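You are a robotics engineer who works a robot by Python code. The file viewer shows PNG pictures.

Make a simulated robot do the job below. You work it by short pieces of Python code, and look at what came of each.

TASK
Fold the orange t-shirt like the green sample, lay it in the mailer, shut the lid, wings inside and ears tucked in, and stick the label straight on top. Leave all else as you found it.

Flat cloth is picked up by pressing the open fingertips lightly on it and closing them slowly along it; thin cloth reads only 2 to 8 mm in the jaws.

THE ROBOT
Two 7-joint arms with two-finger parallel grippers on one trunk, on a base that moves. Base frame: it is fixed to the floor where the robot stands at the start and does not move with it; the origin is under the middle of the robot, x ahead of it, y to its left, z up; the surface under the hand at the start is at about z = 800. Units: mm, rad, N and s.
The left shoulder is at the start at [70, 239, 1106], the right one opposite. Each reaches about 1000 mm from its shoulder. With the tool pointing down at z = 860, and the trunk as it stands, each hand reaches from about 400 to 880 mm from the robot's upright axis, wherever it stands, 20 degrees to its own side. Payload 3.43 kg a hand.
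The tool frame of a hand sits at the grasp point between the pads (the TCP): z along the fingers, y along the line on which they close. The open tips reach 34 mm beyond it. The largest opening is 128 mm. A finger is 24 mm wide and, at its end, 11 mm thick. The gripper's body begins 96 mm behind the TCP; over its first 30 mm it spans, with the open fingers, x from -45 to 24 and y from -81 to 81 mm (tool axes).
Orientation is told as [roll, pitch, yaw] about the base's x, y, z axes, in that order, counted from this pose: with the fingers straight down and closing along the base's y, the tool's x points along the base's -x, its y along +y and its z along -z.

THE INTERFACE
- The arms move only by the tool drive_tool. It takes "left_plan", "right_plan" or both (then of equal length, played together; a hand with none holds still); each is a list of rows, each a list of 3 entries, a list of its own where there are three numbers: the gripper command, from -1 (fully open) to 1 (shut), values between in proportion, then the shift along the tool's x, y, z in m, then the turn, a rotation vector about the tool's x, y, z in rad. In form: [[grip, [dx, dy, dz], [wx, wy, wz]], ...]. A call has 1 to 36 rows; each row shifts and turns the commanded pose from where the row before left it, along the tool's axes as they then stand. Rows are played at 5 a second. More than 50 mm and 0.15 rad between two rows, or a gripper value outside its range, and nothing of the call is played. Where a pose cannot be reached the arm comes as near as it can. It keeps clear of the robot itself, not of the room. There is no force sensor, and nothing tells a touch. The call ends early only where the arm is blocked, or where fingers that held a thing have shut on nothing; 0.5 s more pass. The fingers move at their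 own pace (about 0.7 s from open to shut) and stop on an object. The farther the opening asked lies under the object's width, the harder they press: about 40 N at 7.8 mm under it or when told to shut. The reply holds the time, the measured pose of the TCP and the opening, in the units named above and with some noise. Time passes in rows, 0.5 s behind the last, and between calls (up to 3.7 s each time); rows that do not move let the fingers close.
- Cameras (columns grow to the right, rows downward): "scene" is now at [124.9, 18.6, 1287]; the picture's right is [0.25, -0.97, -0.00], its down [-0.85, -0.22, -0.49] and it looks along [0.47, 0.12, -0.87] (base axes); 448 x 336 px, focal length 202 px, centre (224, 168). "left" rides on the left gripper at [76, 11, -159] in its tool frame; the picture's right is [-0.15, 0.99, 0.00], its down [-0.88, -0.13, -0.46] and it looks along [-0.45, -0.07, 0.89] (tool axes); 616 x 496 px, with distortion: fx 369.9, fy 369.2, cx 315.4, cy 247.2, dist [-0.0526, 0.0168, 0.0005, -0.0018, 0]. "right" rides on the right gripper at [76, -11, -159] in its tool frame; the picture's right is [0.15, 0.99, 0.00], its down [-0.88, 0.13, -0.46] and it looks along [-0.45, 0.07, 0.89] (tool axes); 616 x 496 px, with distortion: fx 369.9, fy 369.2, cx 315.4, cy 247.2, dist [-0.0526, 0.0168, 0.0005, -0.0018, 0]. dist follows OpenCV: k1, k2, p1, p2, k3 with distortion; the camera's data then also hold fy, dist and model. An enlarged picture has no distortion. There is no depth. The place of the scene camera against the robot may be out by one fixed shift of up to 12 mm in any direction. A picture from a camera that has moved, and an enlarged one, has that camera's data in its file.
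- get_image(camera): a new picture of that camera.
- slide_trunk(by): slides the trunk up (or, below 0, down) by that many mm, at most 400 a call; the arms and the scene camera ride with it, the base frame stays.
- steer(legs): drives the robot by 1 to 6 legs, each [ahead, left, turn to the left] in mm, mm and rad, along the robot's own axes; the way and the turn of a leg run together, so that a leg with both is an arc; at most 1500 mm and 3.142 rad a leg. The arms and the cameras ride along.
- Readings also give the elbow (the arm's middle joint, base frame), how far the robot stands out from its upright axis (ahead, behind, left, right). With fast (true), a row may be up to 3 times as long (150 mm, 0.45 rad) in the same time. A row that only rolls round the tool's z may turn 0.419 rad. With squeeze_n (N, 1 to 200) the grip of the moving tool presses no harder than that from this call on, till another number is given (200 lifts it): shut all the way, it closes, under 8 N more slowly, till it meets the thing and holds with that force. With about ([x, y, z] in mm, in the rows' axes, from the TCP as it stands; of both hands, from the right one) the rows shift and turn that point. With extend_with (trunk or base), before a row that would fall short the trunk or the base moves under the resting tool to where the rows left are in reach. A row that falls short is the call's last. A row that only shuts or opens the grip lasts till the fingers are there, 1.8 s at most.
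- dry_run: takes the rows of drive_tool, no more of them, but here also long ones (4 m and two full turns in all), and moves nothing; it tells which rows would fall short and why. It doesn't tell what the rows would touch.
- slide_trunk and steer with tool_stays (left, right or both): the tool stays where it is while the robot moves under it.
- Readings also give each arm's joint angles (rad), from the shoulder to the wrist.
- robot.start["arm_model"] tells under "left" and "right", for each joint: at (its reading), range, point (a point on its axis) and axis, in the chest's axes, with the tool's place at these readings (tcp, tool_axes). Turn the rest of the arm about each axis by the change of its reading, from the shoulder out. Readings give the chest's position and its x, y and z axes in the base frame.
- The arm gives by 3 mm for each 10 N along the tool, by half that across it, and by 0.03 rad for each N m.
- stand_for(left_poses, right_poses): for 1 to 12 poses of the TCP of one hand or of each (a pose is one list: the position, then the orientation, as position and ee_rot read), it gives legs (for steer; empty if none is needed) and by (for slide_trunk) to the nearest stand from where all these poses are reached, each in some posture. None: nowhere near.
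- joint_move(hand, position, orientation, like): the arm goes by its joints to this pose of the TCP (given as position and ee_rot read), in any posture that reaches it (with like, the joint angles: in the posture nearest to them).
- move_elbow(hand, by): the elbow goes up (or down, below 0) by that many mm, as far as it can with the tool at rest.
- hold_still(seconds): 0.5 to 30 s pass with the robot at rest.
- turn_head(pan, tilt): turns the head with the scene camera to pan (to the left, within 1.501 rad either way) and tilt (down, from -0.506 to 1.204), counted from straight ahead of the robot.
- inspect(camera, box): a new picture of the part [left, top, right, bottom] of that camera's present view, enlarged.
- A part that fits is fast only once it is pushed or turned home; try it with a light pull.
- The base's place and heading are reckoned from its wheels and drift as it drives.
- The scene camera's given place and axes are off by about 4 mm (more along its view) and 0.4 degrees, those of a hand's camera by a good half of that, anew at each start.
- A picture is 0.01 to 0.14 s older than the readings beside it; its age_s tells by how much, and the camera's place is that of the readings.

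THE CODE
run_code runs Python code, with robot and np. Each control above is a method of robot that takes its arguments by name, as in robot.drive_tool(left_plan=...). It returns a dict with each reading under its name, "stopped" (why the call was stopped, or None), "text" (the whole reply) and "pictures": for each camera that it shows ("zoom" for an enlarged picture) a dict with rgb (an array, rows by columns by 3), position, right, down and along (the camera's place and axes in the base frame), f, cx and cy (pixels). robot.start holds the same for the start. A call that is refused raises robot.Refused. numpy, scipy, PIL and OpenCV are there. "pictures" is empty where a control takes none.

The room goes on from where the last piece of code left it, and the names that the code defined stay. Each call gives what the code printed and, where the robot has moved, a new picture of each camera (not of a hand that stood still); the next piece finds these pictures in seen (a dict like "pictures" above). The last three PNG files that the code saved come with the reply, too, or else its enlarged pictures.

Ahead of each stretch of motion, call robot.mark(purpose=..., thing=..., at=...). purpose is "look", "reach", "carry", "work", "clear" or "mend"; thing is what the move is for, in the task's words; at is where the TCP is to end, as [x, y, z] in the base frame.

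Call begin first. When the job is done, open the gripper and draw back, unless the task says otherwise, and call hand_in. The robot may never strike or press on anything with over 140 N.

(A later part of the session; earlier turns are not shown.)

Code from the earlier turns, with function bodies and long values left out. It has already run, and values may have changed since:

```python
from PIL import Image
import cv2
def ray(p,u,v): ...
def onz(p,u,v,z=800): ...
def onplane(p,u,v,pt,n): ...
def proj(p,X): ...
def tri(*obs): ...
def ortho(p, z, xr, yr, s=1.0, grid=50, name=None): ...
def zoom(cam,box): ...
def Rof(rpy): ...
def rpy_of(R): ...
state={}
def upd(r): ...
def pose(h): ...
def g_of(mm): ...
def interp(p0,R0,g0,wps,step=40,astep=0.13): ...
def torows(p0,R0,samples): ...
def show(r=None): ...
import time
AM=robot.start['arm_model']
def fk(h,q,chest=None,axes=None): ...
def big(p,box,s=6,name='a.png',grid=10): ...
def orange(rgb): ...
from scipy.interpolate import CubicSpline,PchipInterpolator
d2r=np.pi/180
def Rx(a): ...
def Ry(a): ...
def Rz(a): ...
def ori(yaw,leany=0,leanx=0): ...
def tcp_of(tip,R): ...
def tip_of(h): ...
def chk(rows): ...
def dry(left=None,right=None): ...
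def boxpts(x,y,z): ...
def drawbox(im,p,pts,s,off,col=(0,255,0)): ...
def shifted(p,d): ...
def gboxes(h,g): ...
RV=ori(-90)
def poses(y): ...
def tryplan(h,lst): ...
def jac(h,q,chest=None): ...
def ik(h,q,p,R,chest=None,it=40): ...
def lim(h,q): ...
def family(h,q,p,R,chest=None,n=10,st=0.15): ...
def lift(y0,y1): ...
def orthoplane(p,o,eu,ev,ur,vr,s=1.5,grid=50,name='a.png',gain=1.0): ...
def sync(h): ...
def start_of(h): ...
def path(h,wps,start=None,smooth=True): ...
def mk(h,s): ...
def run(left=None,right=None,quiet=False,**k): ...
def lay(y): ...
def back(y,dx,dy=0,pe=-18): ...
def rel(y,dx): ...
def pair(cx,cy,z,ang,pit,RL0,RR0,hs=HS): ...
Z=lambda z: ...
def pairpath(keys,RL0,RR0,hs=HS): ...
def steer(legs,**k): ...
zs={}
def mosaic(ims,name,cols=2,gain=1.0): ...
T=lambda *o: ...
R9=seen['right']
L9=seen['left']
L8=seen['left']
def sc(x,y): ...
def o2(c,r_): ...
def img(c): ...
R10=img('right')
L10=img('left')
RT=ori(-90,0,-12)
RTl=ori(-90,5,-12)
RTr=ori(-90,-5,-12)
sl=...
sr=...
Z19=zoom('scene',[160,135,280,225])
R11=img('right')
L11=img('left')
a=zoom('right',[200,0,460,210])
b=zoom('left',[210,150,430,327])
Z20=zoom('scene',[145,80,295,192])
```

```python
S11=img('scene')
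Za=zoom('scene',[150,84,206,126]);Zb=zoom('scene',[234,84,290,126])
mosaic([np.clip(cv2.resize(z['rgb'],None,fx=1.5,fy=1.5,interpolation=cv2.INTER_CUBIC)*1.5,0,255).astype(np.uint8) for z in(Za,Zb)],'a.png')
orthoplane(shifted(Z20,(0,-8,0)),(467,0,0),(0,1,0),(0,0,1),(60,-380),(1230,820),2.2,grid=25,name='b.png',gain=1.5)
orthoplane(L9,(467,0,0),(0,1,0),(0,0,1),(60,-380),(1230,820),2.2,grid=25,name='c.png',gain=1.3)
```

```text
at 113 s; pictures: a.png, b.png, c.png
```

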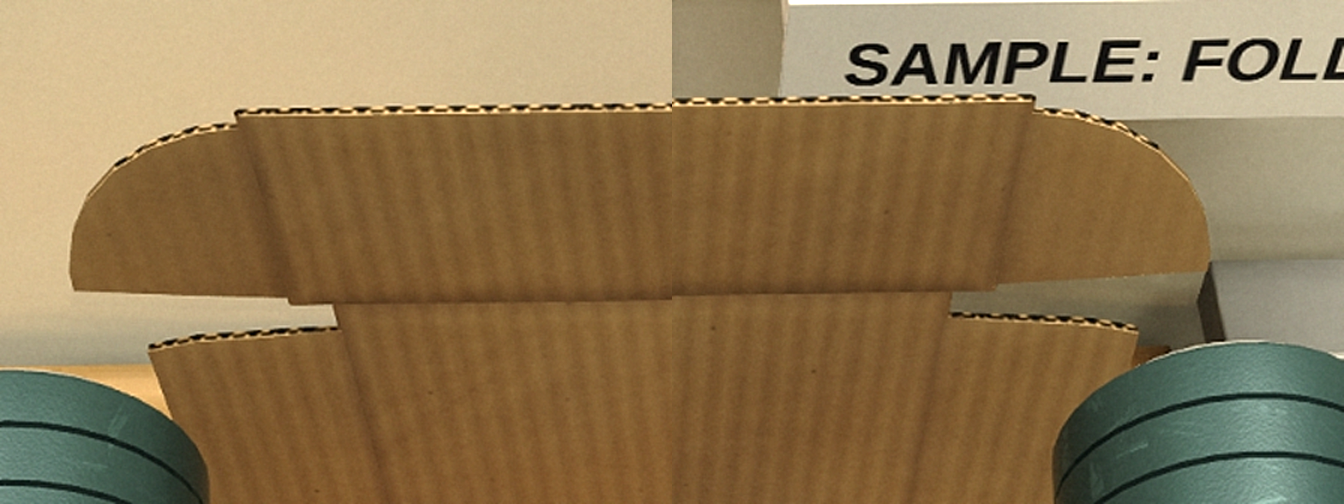

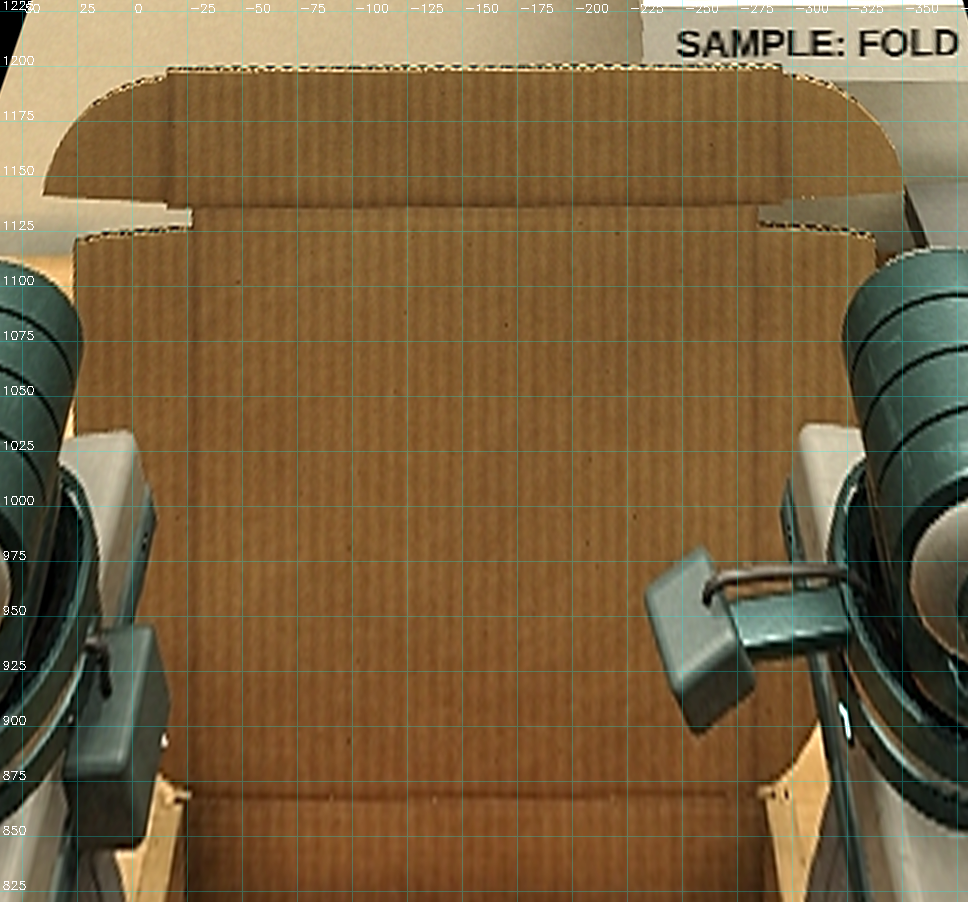

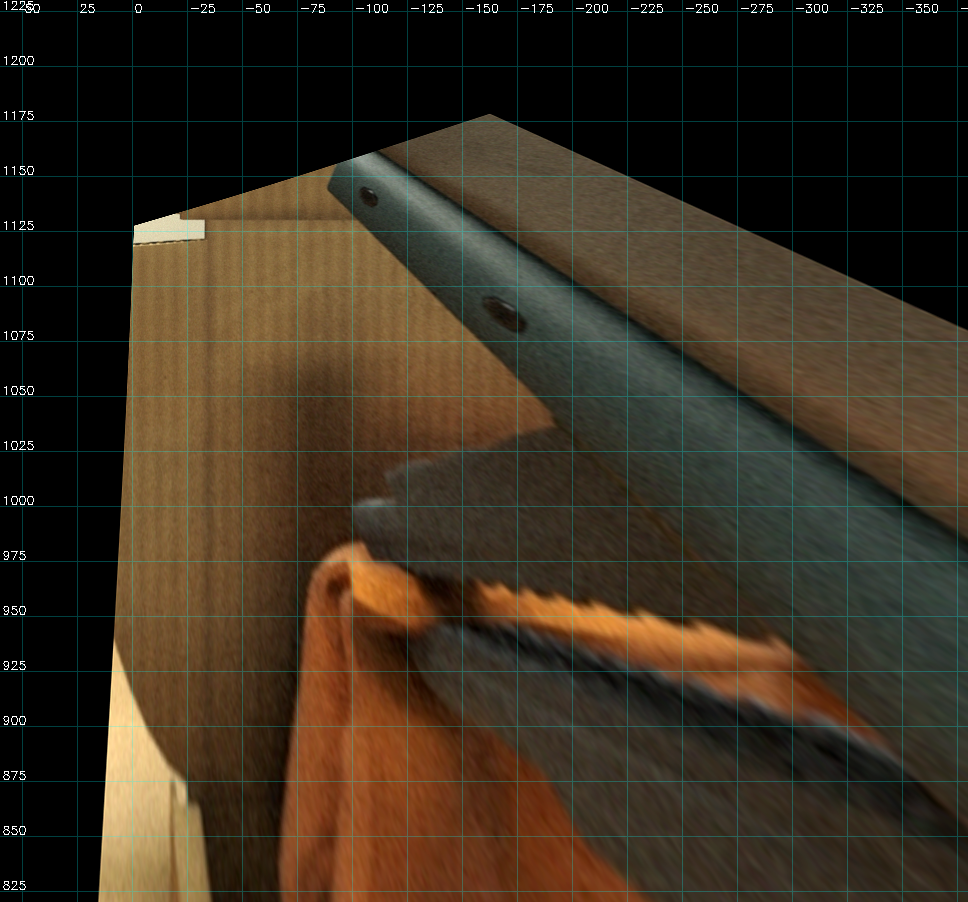

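```python
BOX=dict(hx=469.,hz=864.,yc=-158.4,Ls=266.,ww=126.,we=137.)
def lidframe(al,B=None):
    B=B or BOX;a=al*d2r
    return np.array([B['hx'],B['yc'],B['hz']]),np.array([-np.cos(a),0,np.sin(a)]),np.array([-np.sin(a),0,-np.cos(a)])
def flapframe(al,ph,B=None):
    B=B or BOX;H,es,n=lidframe(al,B);_,e2,n2=lidframe(al-ph,B);return H+es*B['Ls'],e2,n2
def earpose(sg,al,ph,th,s,d,beta=0,cam=1,w=None):
    "sg=+1 left. tip at s along flap from its crease, d from the ear crease; cam=+1: camera on the ear's free side"
    F,e,n=flapframe(al,ph);yv=np.array([0,sg,0.]);u=yv*np.cos(th*d2r)+n*np.sin(th*d2r)
    tip=F+yv*(w or BOX['we'])+e*s+u*d
    z=-e*np.cos(beta*d2r)+u*np.sin(beta*d2r);x=cam*(u*np.cos(beta*d2r)+e*np.sin(beta*d2r))
    return tip,np.stack([x,np.cross(z,x),z],1)
def seq(sg,cam,beta):
    P=[earpose(sg,90,0,t,-30,30,0,cam,131) for t in(0,30,60,90,130,90)]
    P+=[earpose(sg,a,0,90,25,30,beta,cam) for a in(90,75,60,45,30,15,0)]
    P+=[earpose(sg,0,p,90,25,30,beta,cam) for p in(12,25)]
    return P
def best_q(h,q,p,R,chest,it=25):
    q,e=ik(h,q,p,R,chest,120);rg=np.array(AM[h]['range']);mid=rg.mean(1);hw=(rg[:,1]-rg[:,0])/2
    for i in range(it):
        J=jac(h,q,chest)[3];v=np.linalg.svd(J)[2][-1]
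        m=lim(h,q);g=np.sign(mid-q)*np.exp(-m/0.25)
        st=np.clip(v@g*0.5,-.1,.1)
        if abs(st)<.003:break
        q,e=ik(h,q+v*st,p,R,chest,10)
    return q,e
def evalseq(h,q0,P,chest,verbose=False):
    q=np.array(q0);worst=9
    for tip,R in P:
        q,e=best_q(h,q,tcp_of(tip,R),R,chest);m=lim(h,q).min() if e<1e-2 else -1
        worst=min(worst,m)
        if verbose: print(tip.round(0),q.round(2),'elbow',fk(h,q,chest)[2][3].round(0),round(m,2))
    return worst
qL=np.array(state['left_joint angles']);qR=np.array(state['right_joint angles'])
qRf=qR+np.array([0,0,0,0,np.pi,-2*qR[5],0])
t0=time.time()
for nm,h,sg,cam,q0 in(('L camdown','left',1,1,qL),('R camdown flipped','right',-1,1,qRf),('R camup','right',-1,-1,qR)):
    print(nm)
    for cz in(1426,1300,1150):
        print(cz,[(bx,round(evalseq(h,q0,seq(sg,cam,15),np.array([bx+5,-160,cz])),2)) for bx in(-150,-220,-290)])
print(time.time()-t0)
```

```text
L camdown
1426 [(-150, np.float64(-0.17)), (-220, np.float64(-0.01)), (-290, np.float64(0.13))]
1300 [(-150, np.float64(-0.38)), (-220, np.float64(-0.25)), (-290, np.float64(-0.1))]
1150 [(-150, np.float64(-1.16)), (-220, np.float64(-0.8)), (-290, np.float64(-2.48))]
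R camdown flipped
1426 [(-150, np.float64(-0.15)), (-220, np.float64(0.01)), (-290, np.float64(0.14))]
1300 [(-150, np.float64(-0.37)), (-220, np.float64(-0.24)), (-290, np.float64(-0.08))]
1150 [(-150, np.float64(-1.02)), (-220, np.float64(-0.77)), (-290, -1)]
R camup
1426 [(-150, np.float64(-0.49)), (-220, np.float64(-0.48)), (-290, np.float64(-0.43))]
1300 [(-150, np.float64(-0.75)), (-220, np.float64(-0.61)), (-290, np.float64(-0.45))]
1150 [(-150, np.float64(-1.07)), (-220, np.float64(-0.85)), (-290, np.float64(-2.46))]
3.5464601516723633
at 113 s; pictures: none, as the robot has not moved
```

```python
for bx in(-290,-330):
  for cz in (1426,1380):
    print(bx,cz,[round(evalseq(h,q0,seq(sg,1,b),np.array([bx+5,-160,cz])),2) for h,sg,q0 in(('left',1,qL),('right',-1,qRf)) for b in(0,15,22)])
evalseq('left',qL,seq(1,1,15),np.array([-295,-160,1426]),True)
print()
evalseq('right',qRf,seq(-1,1,15),np.array([-295,-160,1426]),True)
```

```text
-290 1426 [np.float64(0.09), np.float64(0.13), np.float64(0.13), np.float64(0.11), np.float64(0.14), np.float64(-8.33)]
-290 1380 [np.float64(0.02), np.float64(0.03), np.float64(0.05), np.float64(0.04), np.float64(0.05), np.float64(-8.42)]
-330 1426 [np.float64(0.19), np.float64(-8.27), np.float64(-28.0), np.float64(0.21), np.float64(-8.26), np.float64(-5.11)]
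-330 1380 [np.float64(0.13), np.float64(-4.95), -1, np.float64(0.14), np.float64(-4.96), np.float64(-8.94)]
[ 469.    3. 1100.] [ 1.55  0.34 -1.71  1.01  1.63 -1.43 -0.89] elbow [ 189.  187. 1414.] 0.57
[ 4.54e+02 -1.00e+00  1.10e+03] [ 1.56  0.37 -1.72  1.1   1.63 -1.43 -0.31] elbow [ 186.  199. 1417.] 0.58
[ 443.  -12. 1100.] [ 1.57  0.38 -1.74  1.16  1.64 -1.42  0.26] elbow [ 185.  201. 1420.] 0.59
[ 439.  -27. 1100.] [ 1.57  0.36 -1.75  1.17  1.64 -1.41  0.82] elbow [ 188.  193. 1421.] 0.6
[ 446.  -47. 1100.] [ 1.58  0.3  -1.76  1.11  1.66 -1.41  1.51] elbow [ 193.  171. 1422.] 0.6
[ 439.  -27. 1100.] [ 1.57  0.36 -1.74  1.17  1.64 -1.41  0.82] elbow [ 188.  193. 1421.] 0.6
[ 439.  -21. 1155.] [ 1.64  0.17 -1.84  0.69  1.94 -1.68  0.51] elbow [ 201.  115. 1447.] 0.32
[ 365.  -21. 1137.] [ 1.7   0.49 -1.83  1.53  1.69 -1.38  1.03] elbow [ 167.  246. 1467.] 0.63
[ 298.  -21. 1101.] [ 1.62  0.62 -1.81  2.02  1.24 -1.32  1.47] elbow [ 143.  298. 1435.] 0.5
[ 242.  -21. 1049.] [ 1.42  0.64 -1.88  2.31  0.69 -1.48  1.82] elbow [ 132.  307. 1361.] 0.2
[202. -21. 984.] [ 0.9   0.66 -1.73  2.36  0.01 -1.7   1.71] elbow [  52.  313. 1199.] 0.15
[180. -21. 910.] [ 0.28  0.64 -1.39  2.15 -0.65 -1.43  1.51] elbow [-117.  309. 1081.] 0.37
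[178. -21. 834.] [ 0.05  0.53 -1.25  1.73 -1.19 -1.17  1.82] elbow [-194.  267. 1042.] 0.79
[185. -21. 829.] [-0.    0.44 -1.17  1.5  -1.55 -1.15  2.07] elbow [-212.  233. 1026.] 0.84
[193. -21. 826.] [ 0.05  0.34 -1.2   1.19 -1.8  -1.32  2.34] elbow [-192.  192. 1013.] 0.66

[ 469. -319. 1100.] [ 1.57  0.29 -1.77  0.97  1.68 -1.41 -0.91] elbow [ 186. -498. 1420.] 0.6
[ 454. -315. 1100.] [ 1.58  0.32 -1.78  1.07  1.68 -1.4  -0.32] elbow [ 183. -511. 1424.] 0.61
[ 443. -304. 1100.] [ 1.59  0.33 -1.78  1.12  1.67 -1.39  0.25] elbow [ 183. -513. 1426.] 0.61
[ 439. -289. 1100.] [ 1.59  0.31 -1.78  1.13  1.67 -1.39  0.8 ] elbow [ 185. -505. 1426.] 0.61
[ 446. -270. 1100.] [ 1.58  0.26 -1.77  1.07  1.68 -1.4   1.49] elbow [ 190. -484. 1424.] 0.61
[ 439. -289. 1100.] [ 1.58  0.31 -1.76  1.13  1.66 -1.4   0.8 ] elbow [ 185. -506. 1423.] 0.6
[ 439. -295. 1155.] [ 1.63  0.11 -1.84  0.63  1.94 -1.7   0.48] elbow [ 197. -423. 1443.] 0.31
[ 365. -295. 1137.] [ 1.69  0.45 -1.82  1.51  1.7  -1.38  1.02] elbow [ 165. -561. 1467.] 0.63
[ 298. -295. 1101.] [ 1.62  0.58 -1.82  2.    1.25 -1.32  1.47] elbow [ 141. -614. 1436.] 0.52
[ 242. -295. 1049.] [ 1.42  0.61 -1.88  2.3   0.7  -1.47  1.81] elbow [ 130. -623. 1362.] 0.22
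[ 202. -295.  984.] [ 0.91  0.63 -1.75  2.35  0.02 -1.7   1.71] elbow [  51. -630. 1199.] 0.16
[ 180. -295.  910.] [ 0.3   0.62 -1.4   2.14 -0.65 -1.43  1.49] elbow [-120. -625. 1077.] 0.38
[ 178. -295.  834.] [ 0.07  0.51 -1.27  1.72 -1.19 -1.16  1.81] elbow [-197. -583. 1039.] 0.79
[ 185. -295.  829.] [ 0.02  0.43 -1.19  1.49 -1.54 -1.15  2.06] elbow [-215. -550. 1024.] 0.83
[ 193. -295.  826.] [ 0.07  0.33 -1.22  1.18 -1.8  -1.31  2.34] elbow [-194. -509. 1012.] 0.66
at 113 s; pictures: none, as the robot has not moved
```

```python
def panel(o,a,b,la,lb,st=4):
    A,B=np.meshgrid(np.linspace(la[0],la[1],int(abs(la[1]-la[0])/st)+2),np.linspace(lb[0],lb[1],int(abs(lb[1]-lb[0])/st)+2))
    return np.array(o,float)+A.reshape(-1,1)*np.array(a,float)+B.reshape(-1,1)*np.array(b,float)
EX,EY,EZ=np.eye(3)
def scene_pts(al=90,ph=0,tw=0,te=10,B=None):
    B=B or BOX;H,es,n=lidframe(al,B);F,e,n2=flapframe(al,ph,B);o={}
    o['lid']=panel(H,es,EY,(0,B['Ls']),(-B['ww'],B['ww']));o['flap']=panel(F,e,EY,(0,61),(-B['we'],B['we']))
    W=[];E=[]
    for sg in(1,-1):
        W.append(panel(H+sg*B['ww']*EY,es,sg*EY*np.cos(tw*d2r)+n*np.sin(tw*d2r),(60,257),(0,53)))
        u=sg*EY*np.cos(te*d2r)+n2*np.sin(te*d2r);P=panel(F+sg*B['we']*EY,e,u,(2,58),(0,55),3);E.append(P[np.linalg.norm(P-F-sg*B['we']*EY,axis=1)<58])
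    o['wing']=np.vstack(W);o['ear']=np.vstack(E)
    yc=B['yc'];x0=B['hx']-263.5
    o['walls']=np.vstack([panel((0,yc+s*w,0),EX,EZ,(x0,B['hx']+3),(800,862)) for s in(1,-1) for w in(130,142)]+[panel((x0+1,yc,0),EY,EZ,(-134,134),(800,862))])
    o['shelf']=np.vstack([panel((0,0,1196),EX,EY,(550,780),(-470,-283),8),panel((0,0,1177),EX,EY,(520,780),(-510,-225),8),panel((520,0,0),EY,EZ,(-510,-225),(1145,1177),8)])
    o['table']=panel((0,0,800),EX,EY,(156,780),(-462,477),10)
    return o
def clear(h,p,R,g,pts):
    out={}
    for k,P in pts.items():
        Q=(P-p)@R;best=(1e9,'')
        for nm,bx in gboxes(h,g).items():
            lo=np.array([b[0] for b in bx]);hi=np.array([b[1] for b in bx])
            dd=np.maximum(lo-Q,Q-hi);d=np.where((dd<0).all(1),dd.max(1),np.linalg.norm(np.maximum(dd,0),axis=1)).min()
            if d<best[0]:best=(round(float(d),1),nm)
        out[k]=best
    return out
def clearpath(h,s,pts):
    w={}
    for i,(p,R,g) in enumerate(s):
        for k,v in clear(h,p,R,(1-g)*64,pts(i) if callable(pts) else pts).items():
            if k not in w or v[0]<w[k][0]:w[k]=(v[0],v[1],i)
    print(h,w)
def gboxes(h,g):
    s=1 if h=='left' else -1
    return {'f+':((-12,12),(g/2,g/2+11),(8,34)),'f-':((-12,12),(-g/2-11,-g/2),(8,34)),
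            'F+':((-14,13),(g/2,g/2+17),(-115,8)),'F-':((-14,13),(-g/2-17,-g/2),(-115,8)),
            'rail':((-45,24),(-68,68),(-126,-96)),'hous':((-45,26),(-70,70),(-155,-126)),
            'wrist':((-45,45),(-45,45),(-290,-155)),'cam':((62,104),(11*s-18,11*s+18),(-192,-150))}
yc=BOX['yc']
def appr(sg): return [((372,yc+sg*185,1020),ori(-90,sg*5,-3),30,5),((405,yc+sg*218,1085),RV,42,4),((455,yc+sg*216,1088),RV,42,3),((464,yc+sg*200,1086),RV,42,2),((464,yc+sg*166,1080),RV,42,4)]
sl=path('left',appr(1));sr=path('right',appr(-1))
P0=scene_pts();clearpath('left',sl,P0);clearpath('right',sr,P0);dry(sl,sr)
```

```text
left {'lid': (30.5, 'F+', 17), 'flap': (19.0, 'rail', 17), 'wing': (16.0, 'f+', 14), 'ear': (12.3, 'F+', 10), 'walls': (84.3, 'f-', 0), 'shelf': (190.5, 'rail', 17), 'table': (145.6, 'f-', 0)}
right {'lid': (31.4, 'F+', 17), 'flap': (19.6, 'rail', 17), 'wing': (16.0, 'F+', 14), 'ear': (13.3, 'F+', 10), 'walls': (84.1, 'f-', 0), 'shelf': (18.0, 'F+', 13), 'table': (145.6, 'f-', 0)}
{'left_plan': (18, (np.float64(24.4), np.float64(0.025))), 'right_plan': (18, (np.float64(24.4), np.float64(0.025)))} every row is in reach
at 113 s; pictures: scene
```

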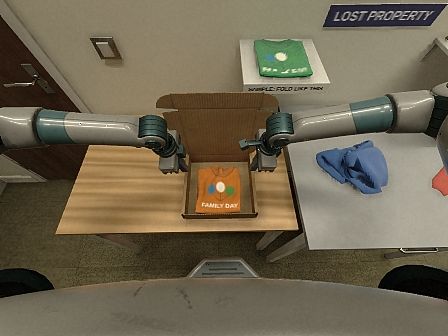

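```python
robot.mark(purpose='reach',thing='mailer wings and ears',at=[464,8,1114])
r=run(sl,sr)
R12=img('right');L12=img('left')
```

```text
left tip [ 463.7    7.4 1079.9] err [-0.4 -0.1 -0.1] rot err [-0.2 -0.2 -0.1] gap 42.0 elbow [289.0, 298.0, 1398.0] q [1.503, 0.627, -1.67, 1.752, 1.485, -1.438, -0.428]
right tip [ 464.2 -323.6 1079.9] err [ 0.2  0.9 -0.1] rot err [-0.1 -0.   0.2] gap 42.0 elbow [292.0, -609.0, 1424.0] q [1.583, 0.569, -1.787, 1.724, -1.599, 1.361, -0.428]
at 117 s; pictures: scene, right, left
```

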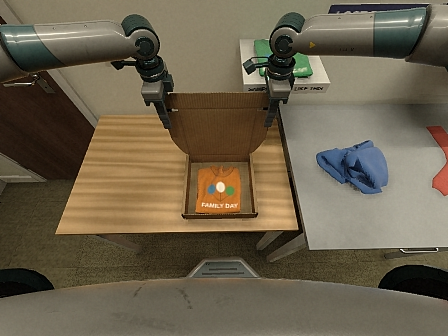

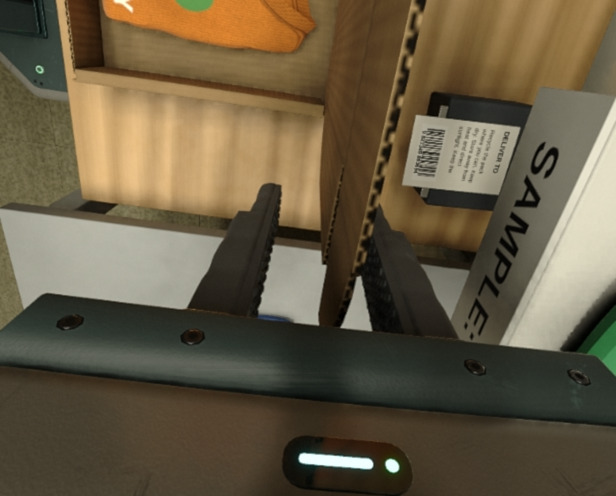

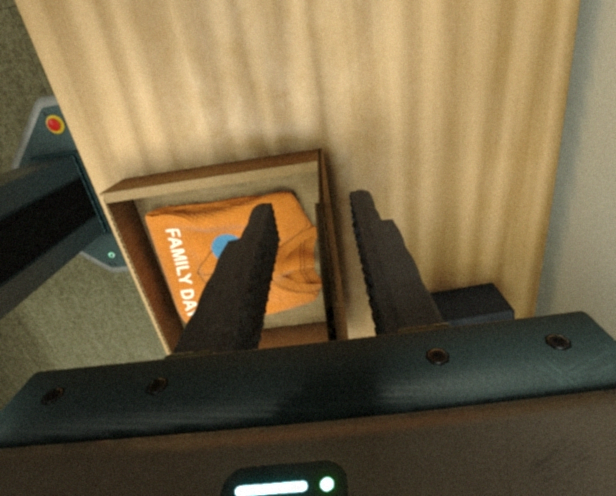

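```python
ZR1=zoom('right',[250,140,450,340]);ZL1=zoom('left',[240,140,440,340]);ZLab=zoom('right',[385,75,555,215])
mosaic([ZR1,ZL1],'a.png',gain=1.5);Image.fromarray(cv2.resize(ZLab['rgb'],None,fx=1.5,fy=1.5,interpolation=cv2.INTER_CUBIC)).save('b.png')
Za2=zoom('scene',[140,84,196,140]);Zb2=zoom('scene',[240,84,296,140]);print(mosaic([np.clip(cv2.resize(z['rgb'],None,fx=1.6,fy=1.6,interpolation=cv2.INTER_CUBIC)*1.5,0,255).astype(np.uint8) for z in(Za2,Zb2)],'c.png'))
print(ZR1['rgb'].shape)
```

```text
(538, 717)
(500, 616, 3)
at 117 s; pictures: a.png, b.png, c.png
```

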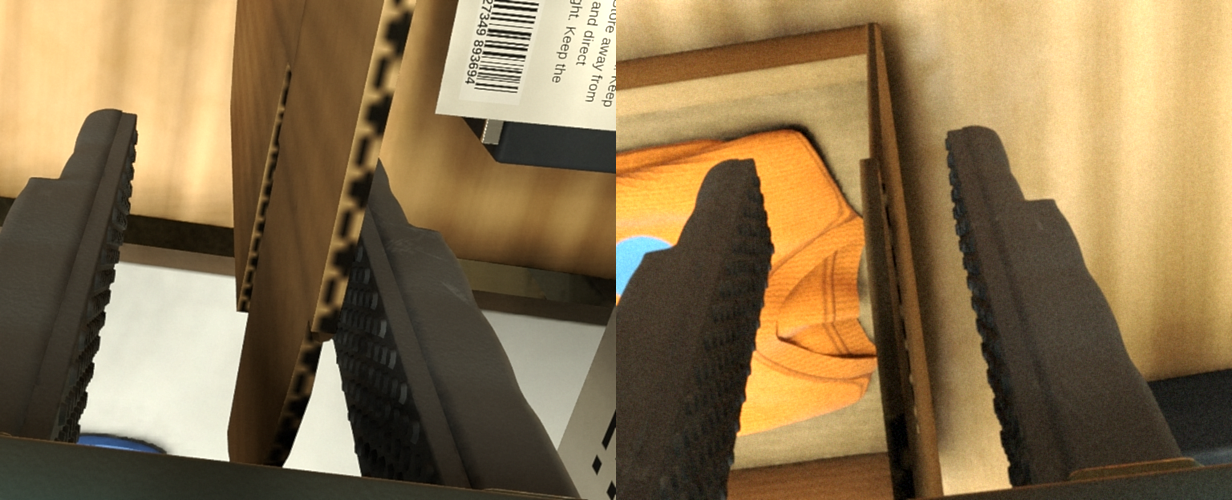

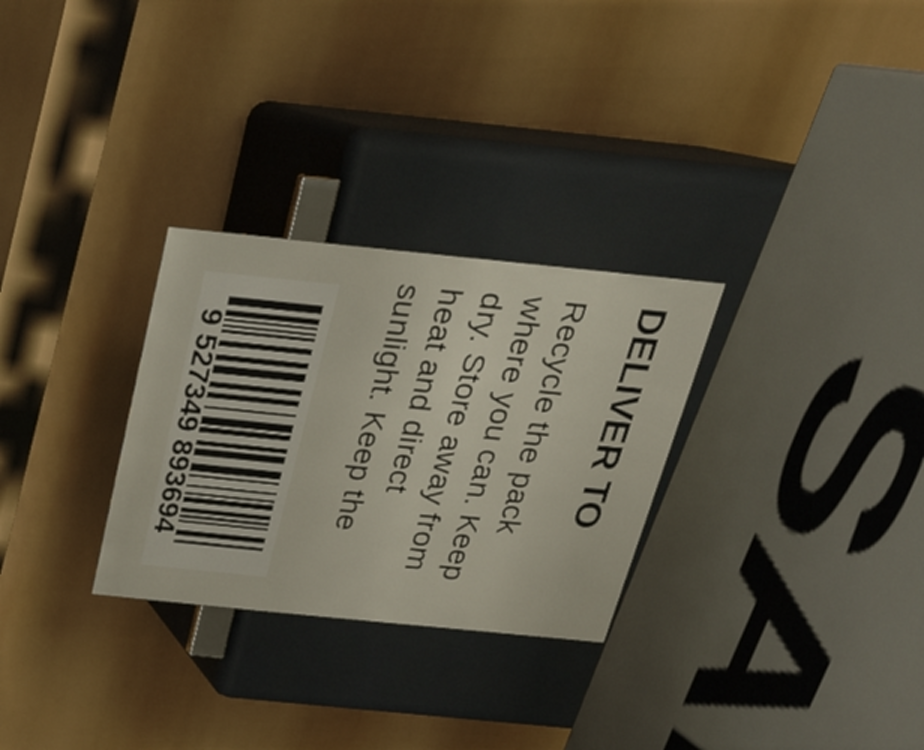

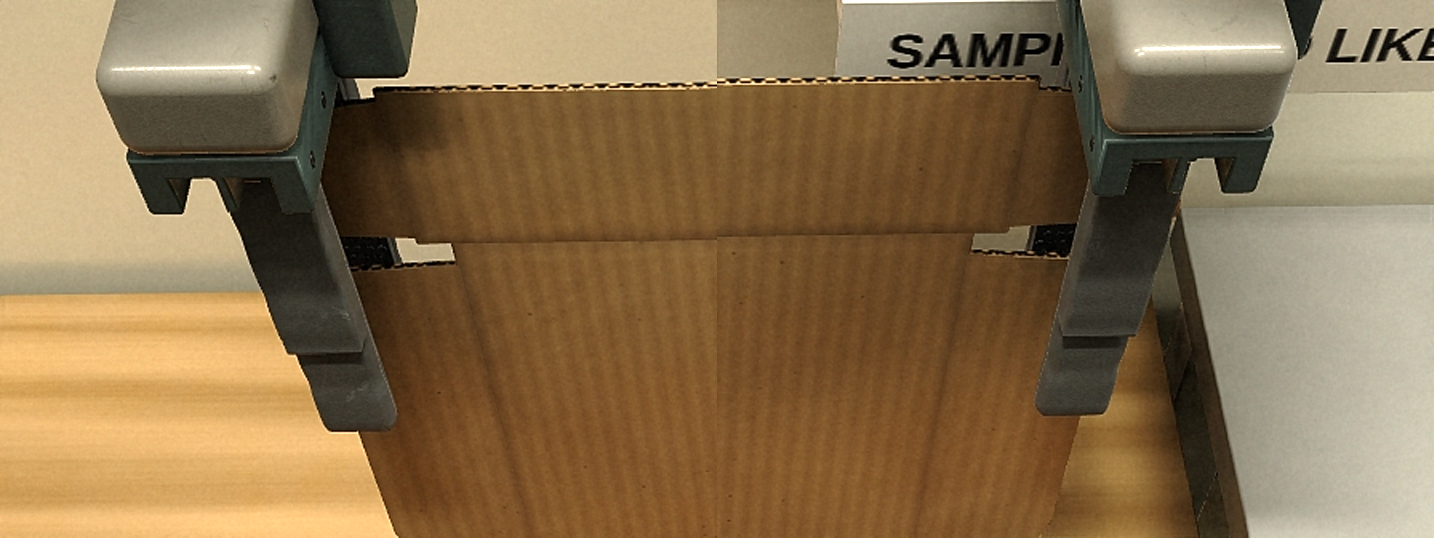

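```python
def intool(h,p,u,v,x=12,pz=None):
    P,R=pz or pose(h);X=onplane(p,u,v,P+R[:,0]*x,R[:,0]);return ((X-P)@R).round(1)
print('R near finger',intool('right',ZR1,137,114),intool('right',ZR1,79,440),'far',intool('right',ZR1,470,485))
print('L',intool('left',ZL1,752-616,159),intool('left',ZL1,947-616,131),intool('left',ZL1,1052-616,497))
Z2a=shifted(Za2,(0,-8,0));Z2b=shifted(Zb2,(0,-8,0))
s=1.6
print('R wing root top',tri((ZR1,287,68),(Z2b,(972-717)/s,254/s)))
print('R flap top corner front',tri((ZR1,311,330),(Z2b,(1037-717)/s,81/s)))
print('R wing tip (front face)',onplane(ZR1,237,311,(0,yc-178.5,0),EY).round(1),onz(ZR1,237,311,1117).round(1),onz(ZR1,247,312,1117).round(1))
print('R ear tip',onplane(ZR1,229,460,(0,yc-191,0),EY).round(1))
print('flap top edge',[onz(ZR1,u,v,1191).round(1) for u,v in[(311,330),(335,334),(385,0),(416,0)]])
print('L wing edge',[onplane(ZL1,u-616,v,(0,yc+178.5,0),EY).round(1) for u,v in[(869,24),(877,24),(884,160)]],'L ear tip',[onplane(ZL1,u-616,v,(0,yc+191,0),EY).round(1) for u,v in[(861,159),(873,159)]])
print('scene tips',onplane(Z2a,363/s,430/s,(464-21-11,0,0),EX),onplane(Z2b,(1070-717)/s,414/s,(464-21-11,0,0),EX))
print('scene wing roots',onplane(Z2a,456/s,263/s,(470,0,0),EX),onplane(Z2b,(972-717)/s,254/s,(470,0,0),EX))
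print('scene flap bottom corners',onplane(Z2a,415/s,242/s,(470,0,0),EX),onplane(Z2b,(1008-717)/s,232/s,(470,0,0),EX))
```

```text
R near finger [ 12.  -21.4  37.7] [ 12.  -18.4 -79.1] far [ 12.   26.1 -79.1]
L [ 12.  -21.3  24.9] [12.  20.6 25.1] [ 12.   21.5 -89. ]
R wing root top (array([ 468.7, -285.1, 1124.7]), [0.8, 0.8])
R flap top corner front (array([ 468.4, -294.1, 1195.9]), [1.9, 1.9])
R wing tip (front face) [ 468.8 -336.9 1114.6] [ 468.6 -335.5 1117. ] [ 470.6 -335.5 1117. ]
R ear tip [ 468.8 -349.4 1145.9]
flap top edge [array([ 468.7, -294.9, 1191. ]), array([ 471.4, -295. , 1191. ]), array([ 468.6, -260.3, 1191. ]), array([ 471.3, -259.9, 1191. ])]
L wing edge [array([469. ,  20.1, 978.6]), array([471.6,  20.1, 980.4]), array([ 470.6,   20.1, 1102.6])] L ear tip [array([ 467.8,   32.6, 1134.1]), array([ 469.7,   32.6, 1134.9])]
scene tips [ 432.           10.51408015 1081.58056692] [ 432.         -322.47494929 1084.86184211]
scene wing roots [ 470.          -26.43003297 1122.81511571] [ 470.         -286.15003441 1123.56891474]
scene flap bottom corners [ 470.          -14.53684183 1132.5848517 ] [ 470.         -296.9157761  1133.46108942]
at 117 s; pictures: none, as the robot has not moved
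```

```python
BOX.update(hx=470.,ww=127.5,we=138.)
def twistpose(sg,psi,gam,r,b,g,z0=1079):
    a=psi*d2r;u=np.array([-np.sin(a),sg*np.cos(a),0]);m=np.array([np.cos(a),sg*np.sin(a),0]);c=gam*d2r
    tip=np.array([BOX['hx'],BOX['yc']+sg*BOX['ww'],z0+g/2*np.sin(c)])+r*u+(b-g/2*np.cos(c))*m
    z=-EZ*np.cos(c)-m*np.sin(c);x=u*sg
    return tip,np.stack([x,np.cross(z,x),z],1),g
def keypath(fn,keys):
    K=np.array([k[:-1] for k in keys],float);T=np.cumsum([0]+[k[-1] for k in keys[1:]])
    V=PchipInterpolator(T,K)(np.arange(1,T[-1]+1));out=[]
    for sg in(1,-1):
        s=[]
        for v in V:
            t,R,g=fn(sg,*v);s.append((tcp_of(t,R),R,g_of(g)))
        out.append(s)
    return out[0],out[1],V
keys=[(0,0,38.5,15,42,0),(0,0,38,4.5,9,3),(30,0,38,7.5,12,5),(60,6,38,5.1,16,5),(92,13,38,1.3,20,6)]
sl,sr,V=keypath(twistpose,keys)
keys2=[(92,13,38,1.3,20,0),(125,17,38,1.3,23,7)]
sl2,sr2,V2=keypath(twistpose,keys2)
P0=scene_pts(te=0);P0.pop('wing');P0.pop('ear')
clearpath('left',sl+sl2,P0);clearpath('right',sr+sr2,P0);dry(sl+sl2,sr+sr2)
```

```text
left {'lid': (3.5, 'F-', 25), 'flap': (5.5, 'F-', 25), 'walls': (213.9, 'f+', 25), 'shelf': (158.9, 'rail', 15), 'table': (275.8, 'f+', 25)}
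right {'lid': (3.6, 'f-', 25), 'flap': (6.3, 'F-', 25), 'walls': (213.9, 'f+', 25), 'shelf': (17.7, 'rail', 2), 'table': (275.8, 'f+', 25)}
{'left_plan': (26, (np.float64(4.9), np.float64(0.138))), 'right_plan': (26, (np.float64(4.9), np.float64(0.138)))} every row is in reach
at 117 s; pictures: scene
```

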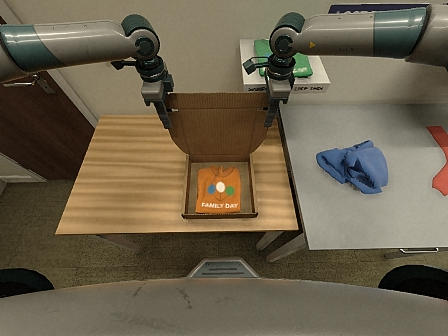

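```python
robot.mark(purpose='work',thing='mailer wings and ears',at=[432,-33,1114])
r=run(sl,sr)
def big2(z,s=2,gain=1.4): return np.clip(cv2.resize(z['rgb'],None,fx=s,fy=s,interpolation=cv2.INTER_CUBIC)*gain,0,255).astype(np.uint8)
Z21=zoom('scene',[145,84,295,230]);Image.fromarray(big2(Z21,2.2)).save('a.png')
```

```text
left tip [ 431.6  -37.9 1081.3] err [-0.7  2.4  0.1] rot err [ 0.5  0.  -0.1] gap 20.6 elbow [271.0, 321.0, 1374.0] q [1.421, 0.689, -1.58, 1.869, 1.501, -1.299, 1.216]
right tip [ 431.8 -278.2 1080.8] err [-0.5 -1.8 -0.4] rot err [-0.4  0.1  0.1] gap 18.1 elbow [275.0, -635.0, 1406.0] q [1.527, 0.641, -1.728, 1.847, -1.581, 1.196, 1.216]
at 122 s; pictures: scene, right, left, a.png
```

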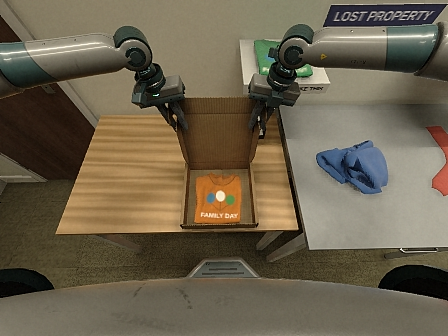

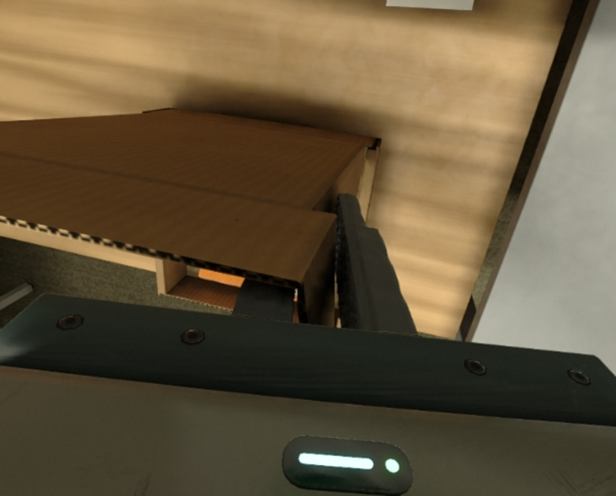

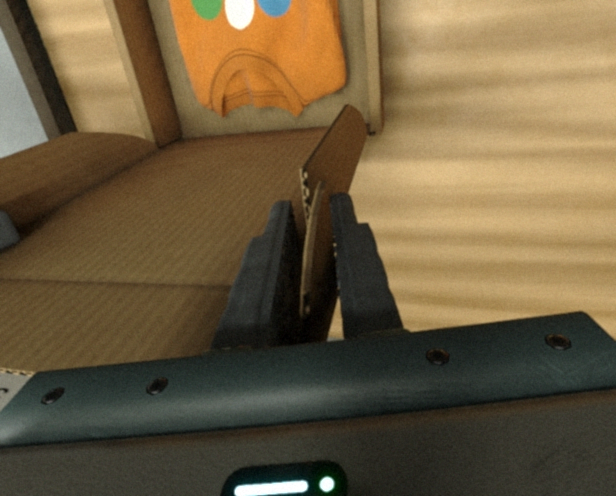

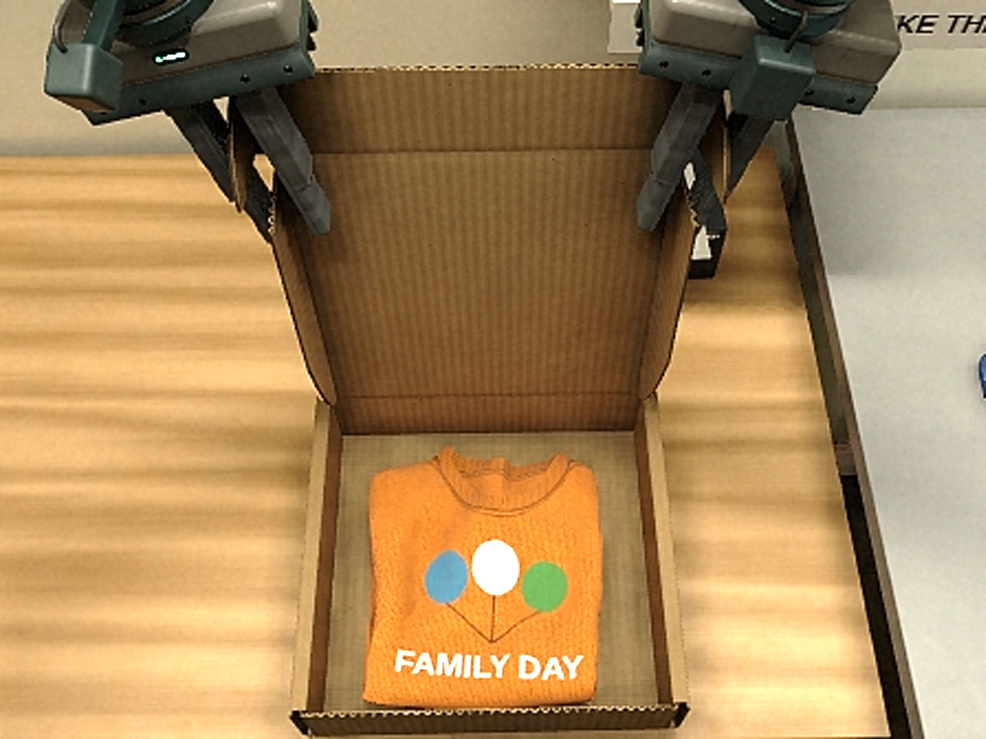

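```python
R13=img('right');L13=img('left')
Zs=shifted(Z21,(0,-10,0));s=2.2
print('floor back corners',onz(Zs,342/s,435/s,803).round(1),onz(Zs,636/s,430/s,803).round(1))
print('front top corners',onz(Zs,291/s,713/s,862).round(1),onz(Zs,689/s,706/s,862).round(1),'front bottom',onz(Zs,306/s,737/s,800).round(1),onz(Zs,680/s,728/s,800).round(1))
print('L cam floor back',onz(L13,183,137,803).round(1),onz(L13,330,126,803).round(1))
print('R cam back bottom',onz(R13,174,108,800).round(1),onz(R13,381,138,800).round(1))
a=zoom('left',[240,90,440,350]);b=zoom('right',[220,110,440,340]);mosaic([a,b],'a.png',gain=1.6)
ortho(Zs,803,(120,520),(-360,40),2,name='b.png',grid=25)
print('flap top R',[onz(R13,u,v,1191).round(1) for u,v in[(0,217),(303,281)]])
```

```text
floor back corners [427.9 -24.  803. ] [ 429.6 -289.4  803. ]
front top corners [165.  -13.9 862. ] [ 166.2 -302.5  862. ] front bottom [161.9 -14.1 800. ] [ 164.9 -304.7  800. ]
L cam floor back [ 430.8 -288.1  803. ] [432.8 -81.3 803. ]
R cam back bottom [431.6 -18.4 800. ] [ 433.2 -298.4  800. ]
flap top R [array([ 453.8, -198.5, 1191. ]), array([ 454.8, -296.5, 1191. ])]
at 122 s; pictures: a.png, b.png
```

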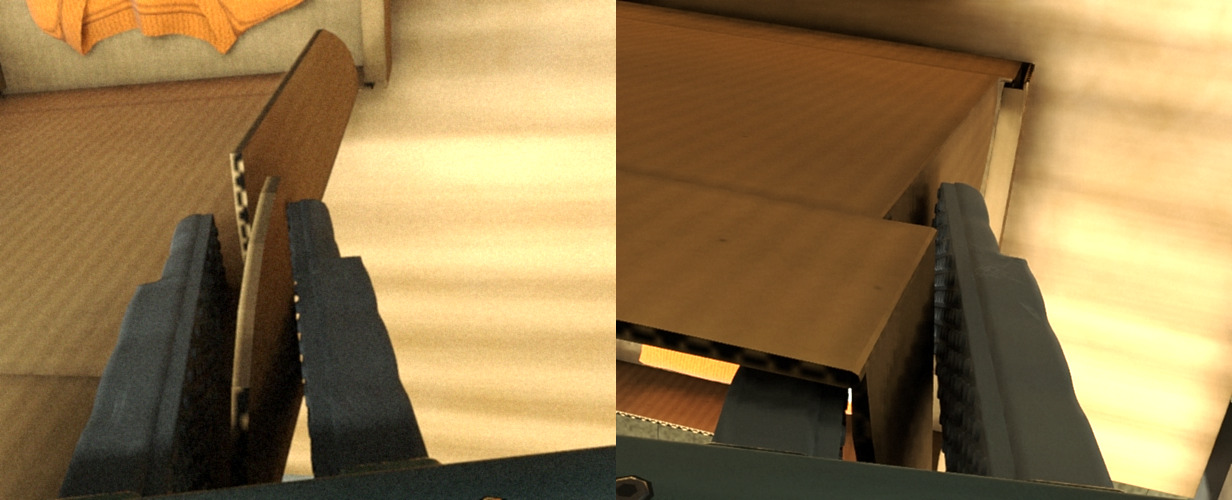

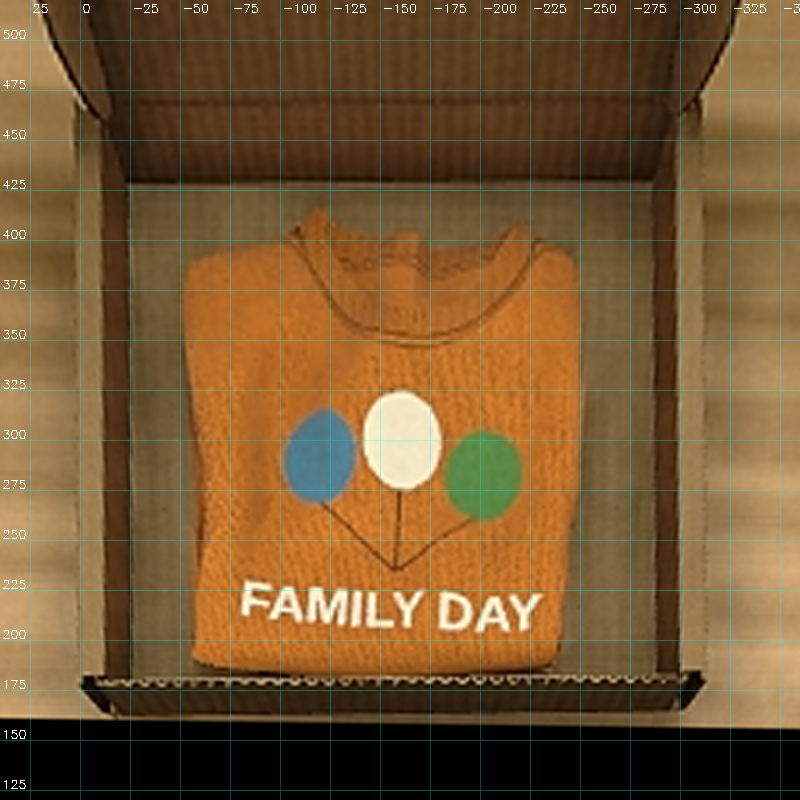

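```python
def boxpoints(D=None):
    D=D or dict(xo=132.8,xs=128.3,xb=125.5,wo=142.,wi=129.5,h=62.,t=3.)
    P={}
    for nm,sg in(('L',1),('R',-1)):
        for fb,sx in(('f',-1),('b',1)):
            P['ot'+fb+nm]=np.array([sx*D['xo'],sg*D['wo'],D['h']]);P['ob'+fb+nm]=np.array([sx*D['xo'],sg*D['wo'],0])
            P['it'+fb+nm]=np.array([sx*D['xs'],sg*D['wi'],D['h']]);P['ib'+fb+nm]=np.array([sx*D['xb'],sg*D['wi'],D['t']])
    return P
C1=np.array([338.5,-158.4,800])
crops=[]
def crop(p,uv,lab,rad=9,s=11,gain=1.4):
    u,v=np.round(uv).astype(int);M=np.array([[s,0,(rad+.5-u)*s-.5],[0,s,(rad+.5-v)*s-.5]],float)
    n=(2*rad+1)*s;im=cv2.warpAffine(np.ascontiguousarray(p['rgb']),M,(n,n),flags=cv2.INTER_CUBIC);im=np.clip(im*gain,0,255).astype(np.uint8)
    for k in range(-rad+1,rad,2):
        c=int((k+rad+.5)*s);L=8 if k%4==0 else 4
        cv2.line(im,(c,n-1),(c,n-L),(0,255,255),1);cv2.line(im,(0,c),(L,c),(0,255,255),1)
    cv2.drawMarker(im,(n//2,n//2),(0,255,0),cv2.MARKER_CROSS,9,1);cv2.putText(im,lab,(10,12),0,.42,(255,255,255),1);cv2.rectangle(im,(0,0),(n-1,n-1),(0,0,0),1)
    return im,(u,v)
BP=boxpoints()
sel=[('L10',L10,['otfL','obfL','otbL','obbL','itfL','itbL']),('L11',L11,['otfL','obfL','otbL','obbL','itfL','itbL']),('L12',L12,['otfL','obfL','obbL','itfL']),('L8',L8,['otfL','obfL']),('R10',R10,['otfR','itfR','ibfR','otbR','itbR','ibbR']),('R11',R11,['otfR','itfR','ibfR','otbR','itbR','ibbR']),('R12',R12,['otfR','itfR','ibfR']),('R9',R9,['otbR','itbR','ibbR'])]
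ims=[];meta=[]
for nm,p,ks in sel:
    for k in ks:
        im,c=crop(p,proj(p,BP[k]+C1),'%d %s %s'%(len(ims),nm,k));ims.append(im);meta.append((nm,p,k,c))
print(mosaic(ims[:18],'a.png',6),mosaic(ims[18:],'b.png',6))
```

```text
(209, 209) (209, 209)
at 122 s; pictures: a.png, b.png
```

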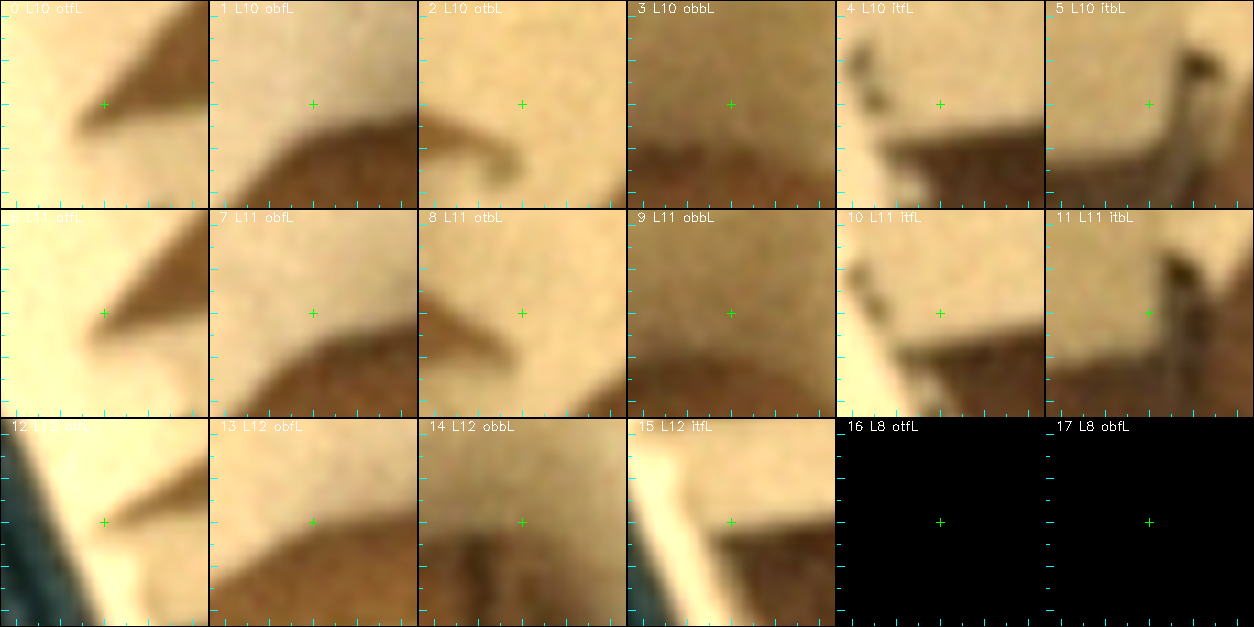

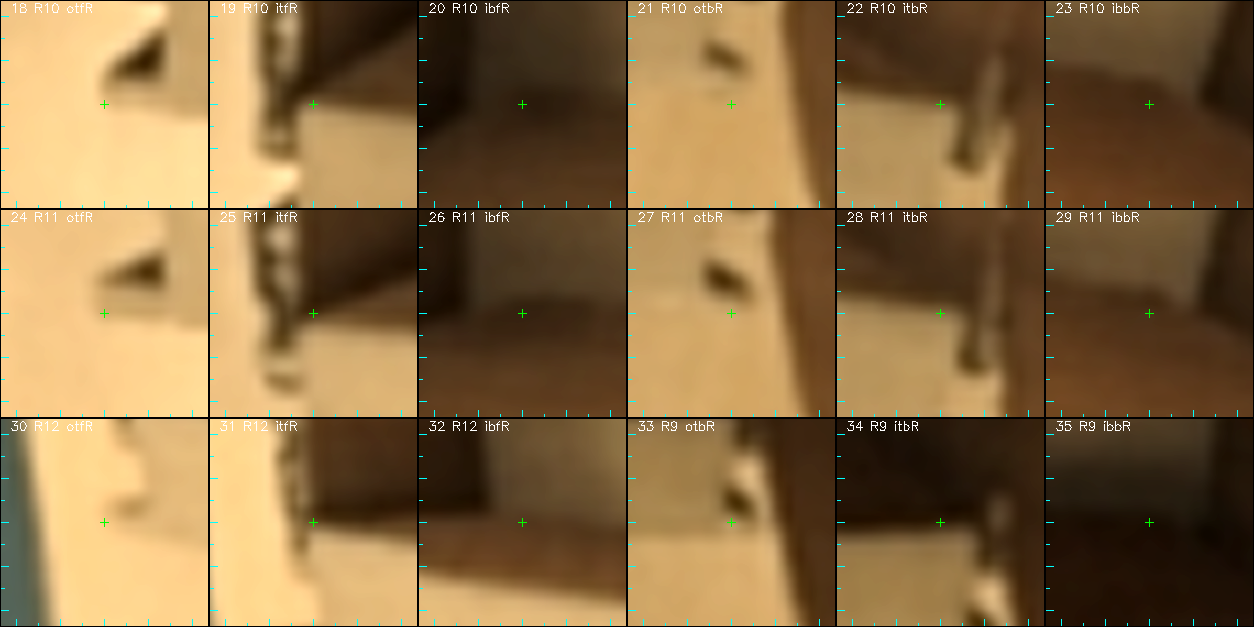

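```python
picks={0:(75,137),1:(96,140),2:(104,160),3:(108,148),4:(48,148),5:(118,152),6:(88,136),7:(99,141),8:(102,149),9:(108,147),10:(59,144),11:(118,148),12:(100,112),13:(101,112),14:(102,113),15:(85,120),18:(101,103),19:(89,103),21:(118,90),22:(122,106),23:(105,76),24:(97,106),25:(89,113),27:(121,99),28:(126,101),29:(110,84),30:(110,115),31:(99,110),33:(128,115),34:(140,111)}
OBS=[]
for i,(a,b) in picks.items():
    nm,p,k,c=meta[i];OBS.append((nm[0],p,k,np.array([c[0]+(a-104)/11,c[1]+(b-104)/11]),0.7))
for zn,lst in dict(r1=[('itfR',159,263),('otfR',129,337),('ibfR',272,182)],r2=[('itbR',308,275),('ibbR',200,168),('otbR',318,350)],l1=[('itfR',188,303),('otfR',181,358),('ibfR',246,103)],l2=[('itbR',414,333),('ibbR',312,154),('otbR',431,387)],l3=[('otfL',117,205),('itfL',183,305),('obfL',268,163)],l4=[('itbL',414,66)]).items():
    for k,u,v in lst: OBS.append((zn[0].upper(),zs[zn],k,np.array([u,v],float),3.5))
ims=[];meta2=[]
for nm,p,ks in[('Z19',Z19,['otfL','obfL','itfL','otbL','itbL','ibbL','otfR','obfR','itfR','otbR','itbR','ibbR'])]:
    for k in ks:
        im,c=crop(p,proj(shifted(p,(0,-10,0)),BP[k]+C1),'%d %s %s'%(len(ims),nm,k),gain=1.7);ims.append(im);meta2.append((nm,p,k,c))
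mosaic(ims,'a.png',6)
Image.fromarray(big2(Z19,2.4)).save('b.png')
```

```text
at 122 s; pictures: a.png, b.png
```

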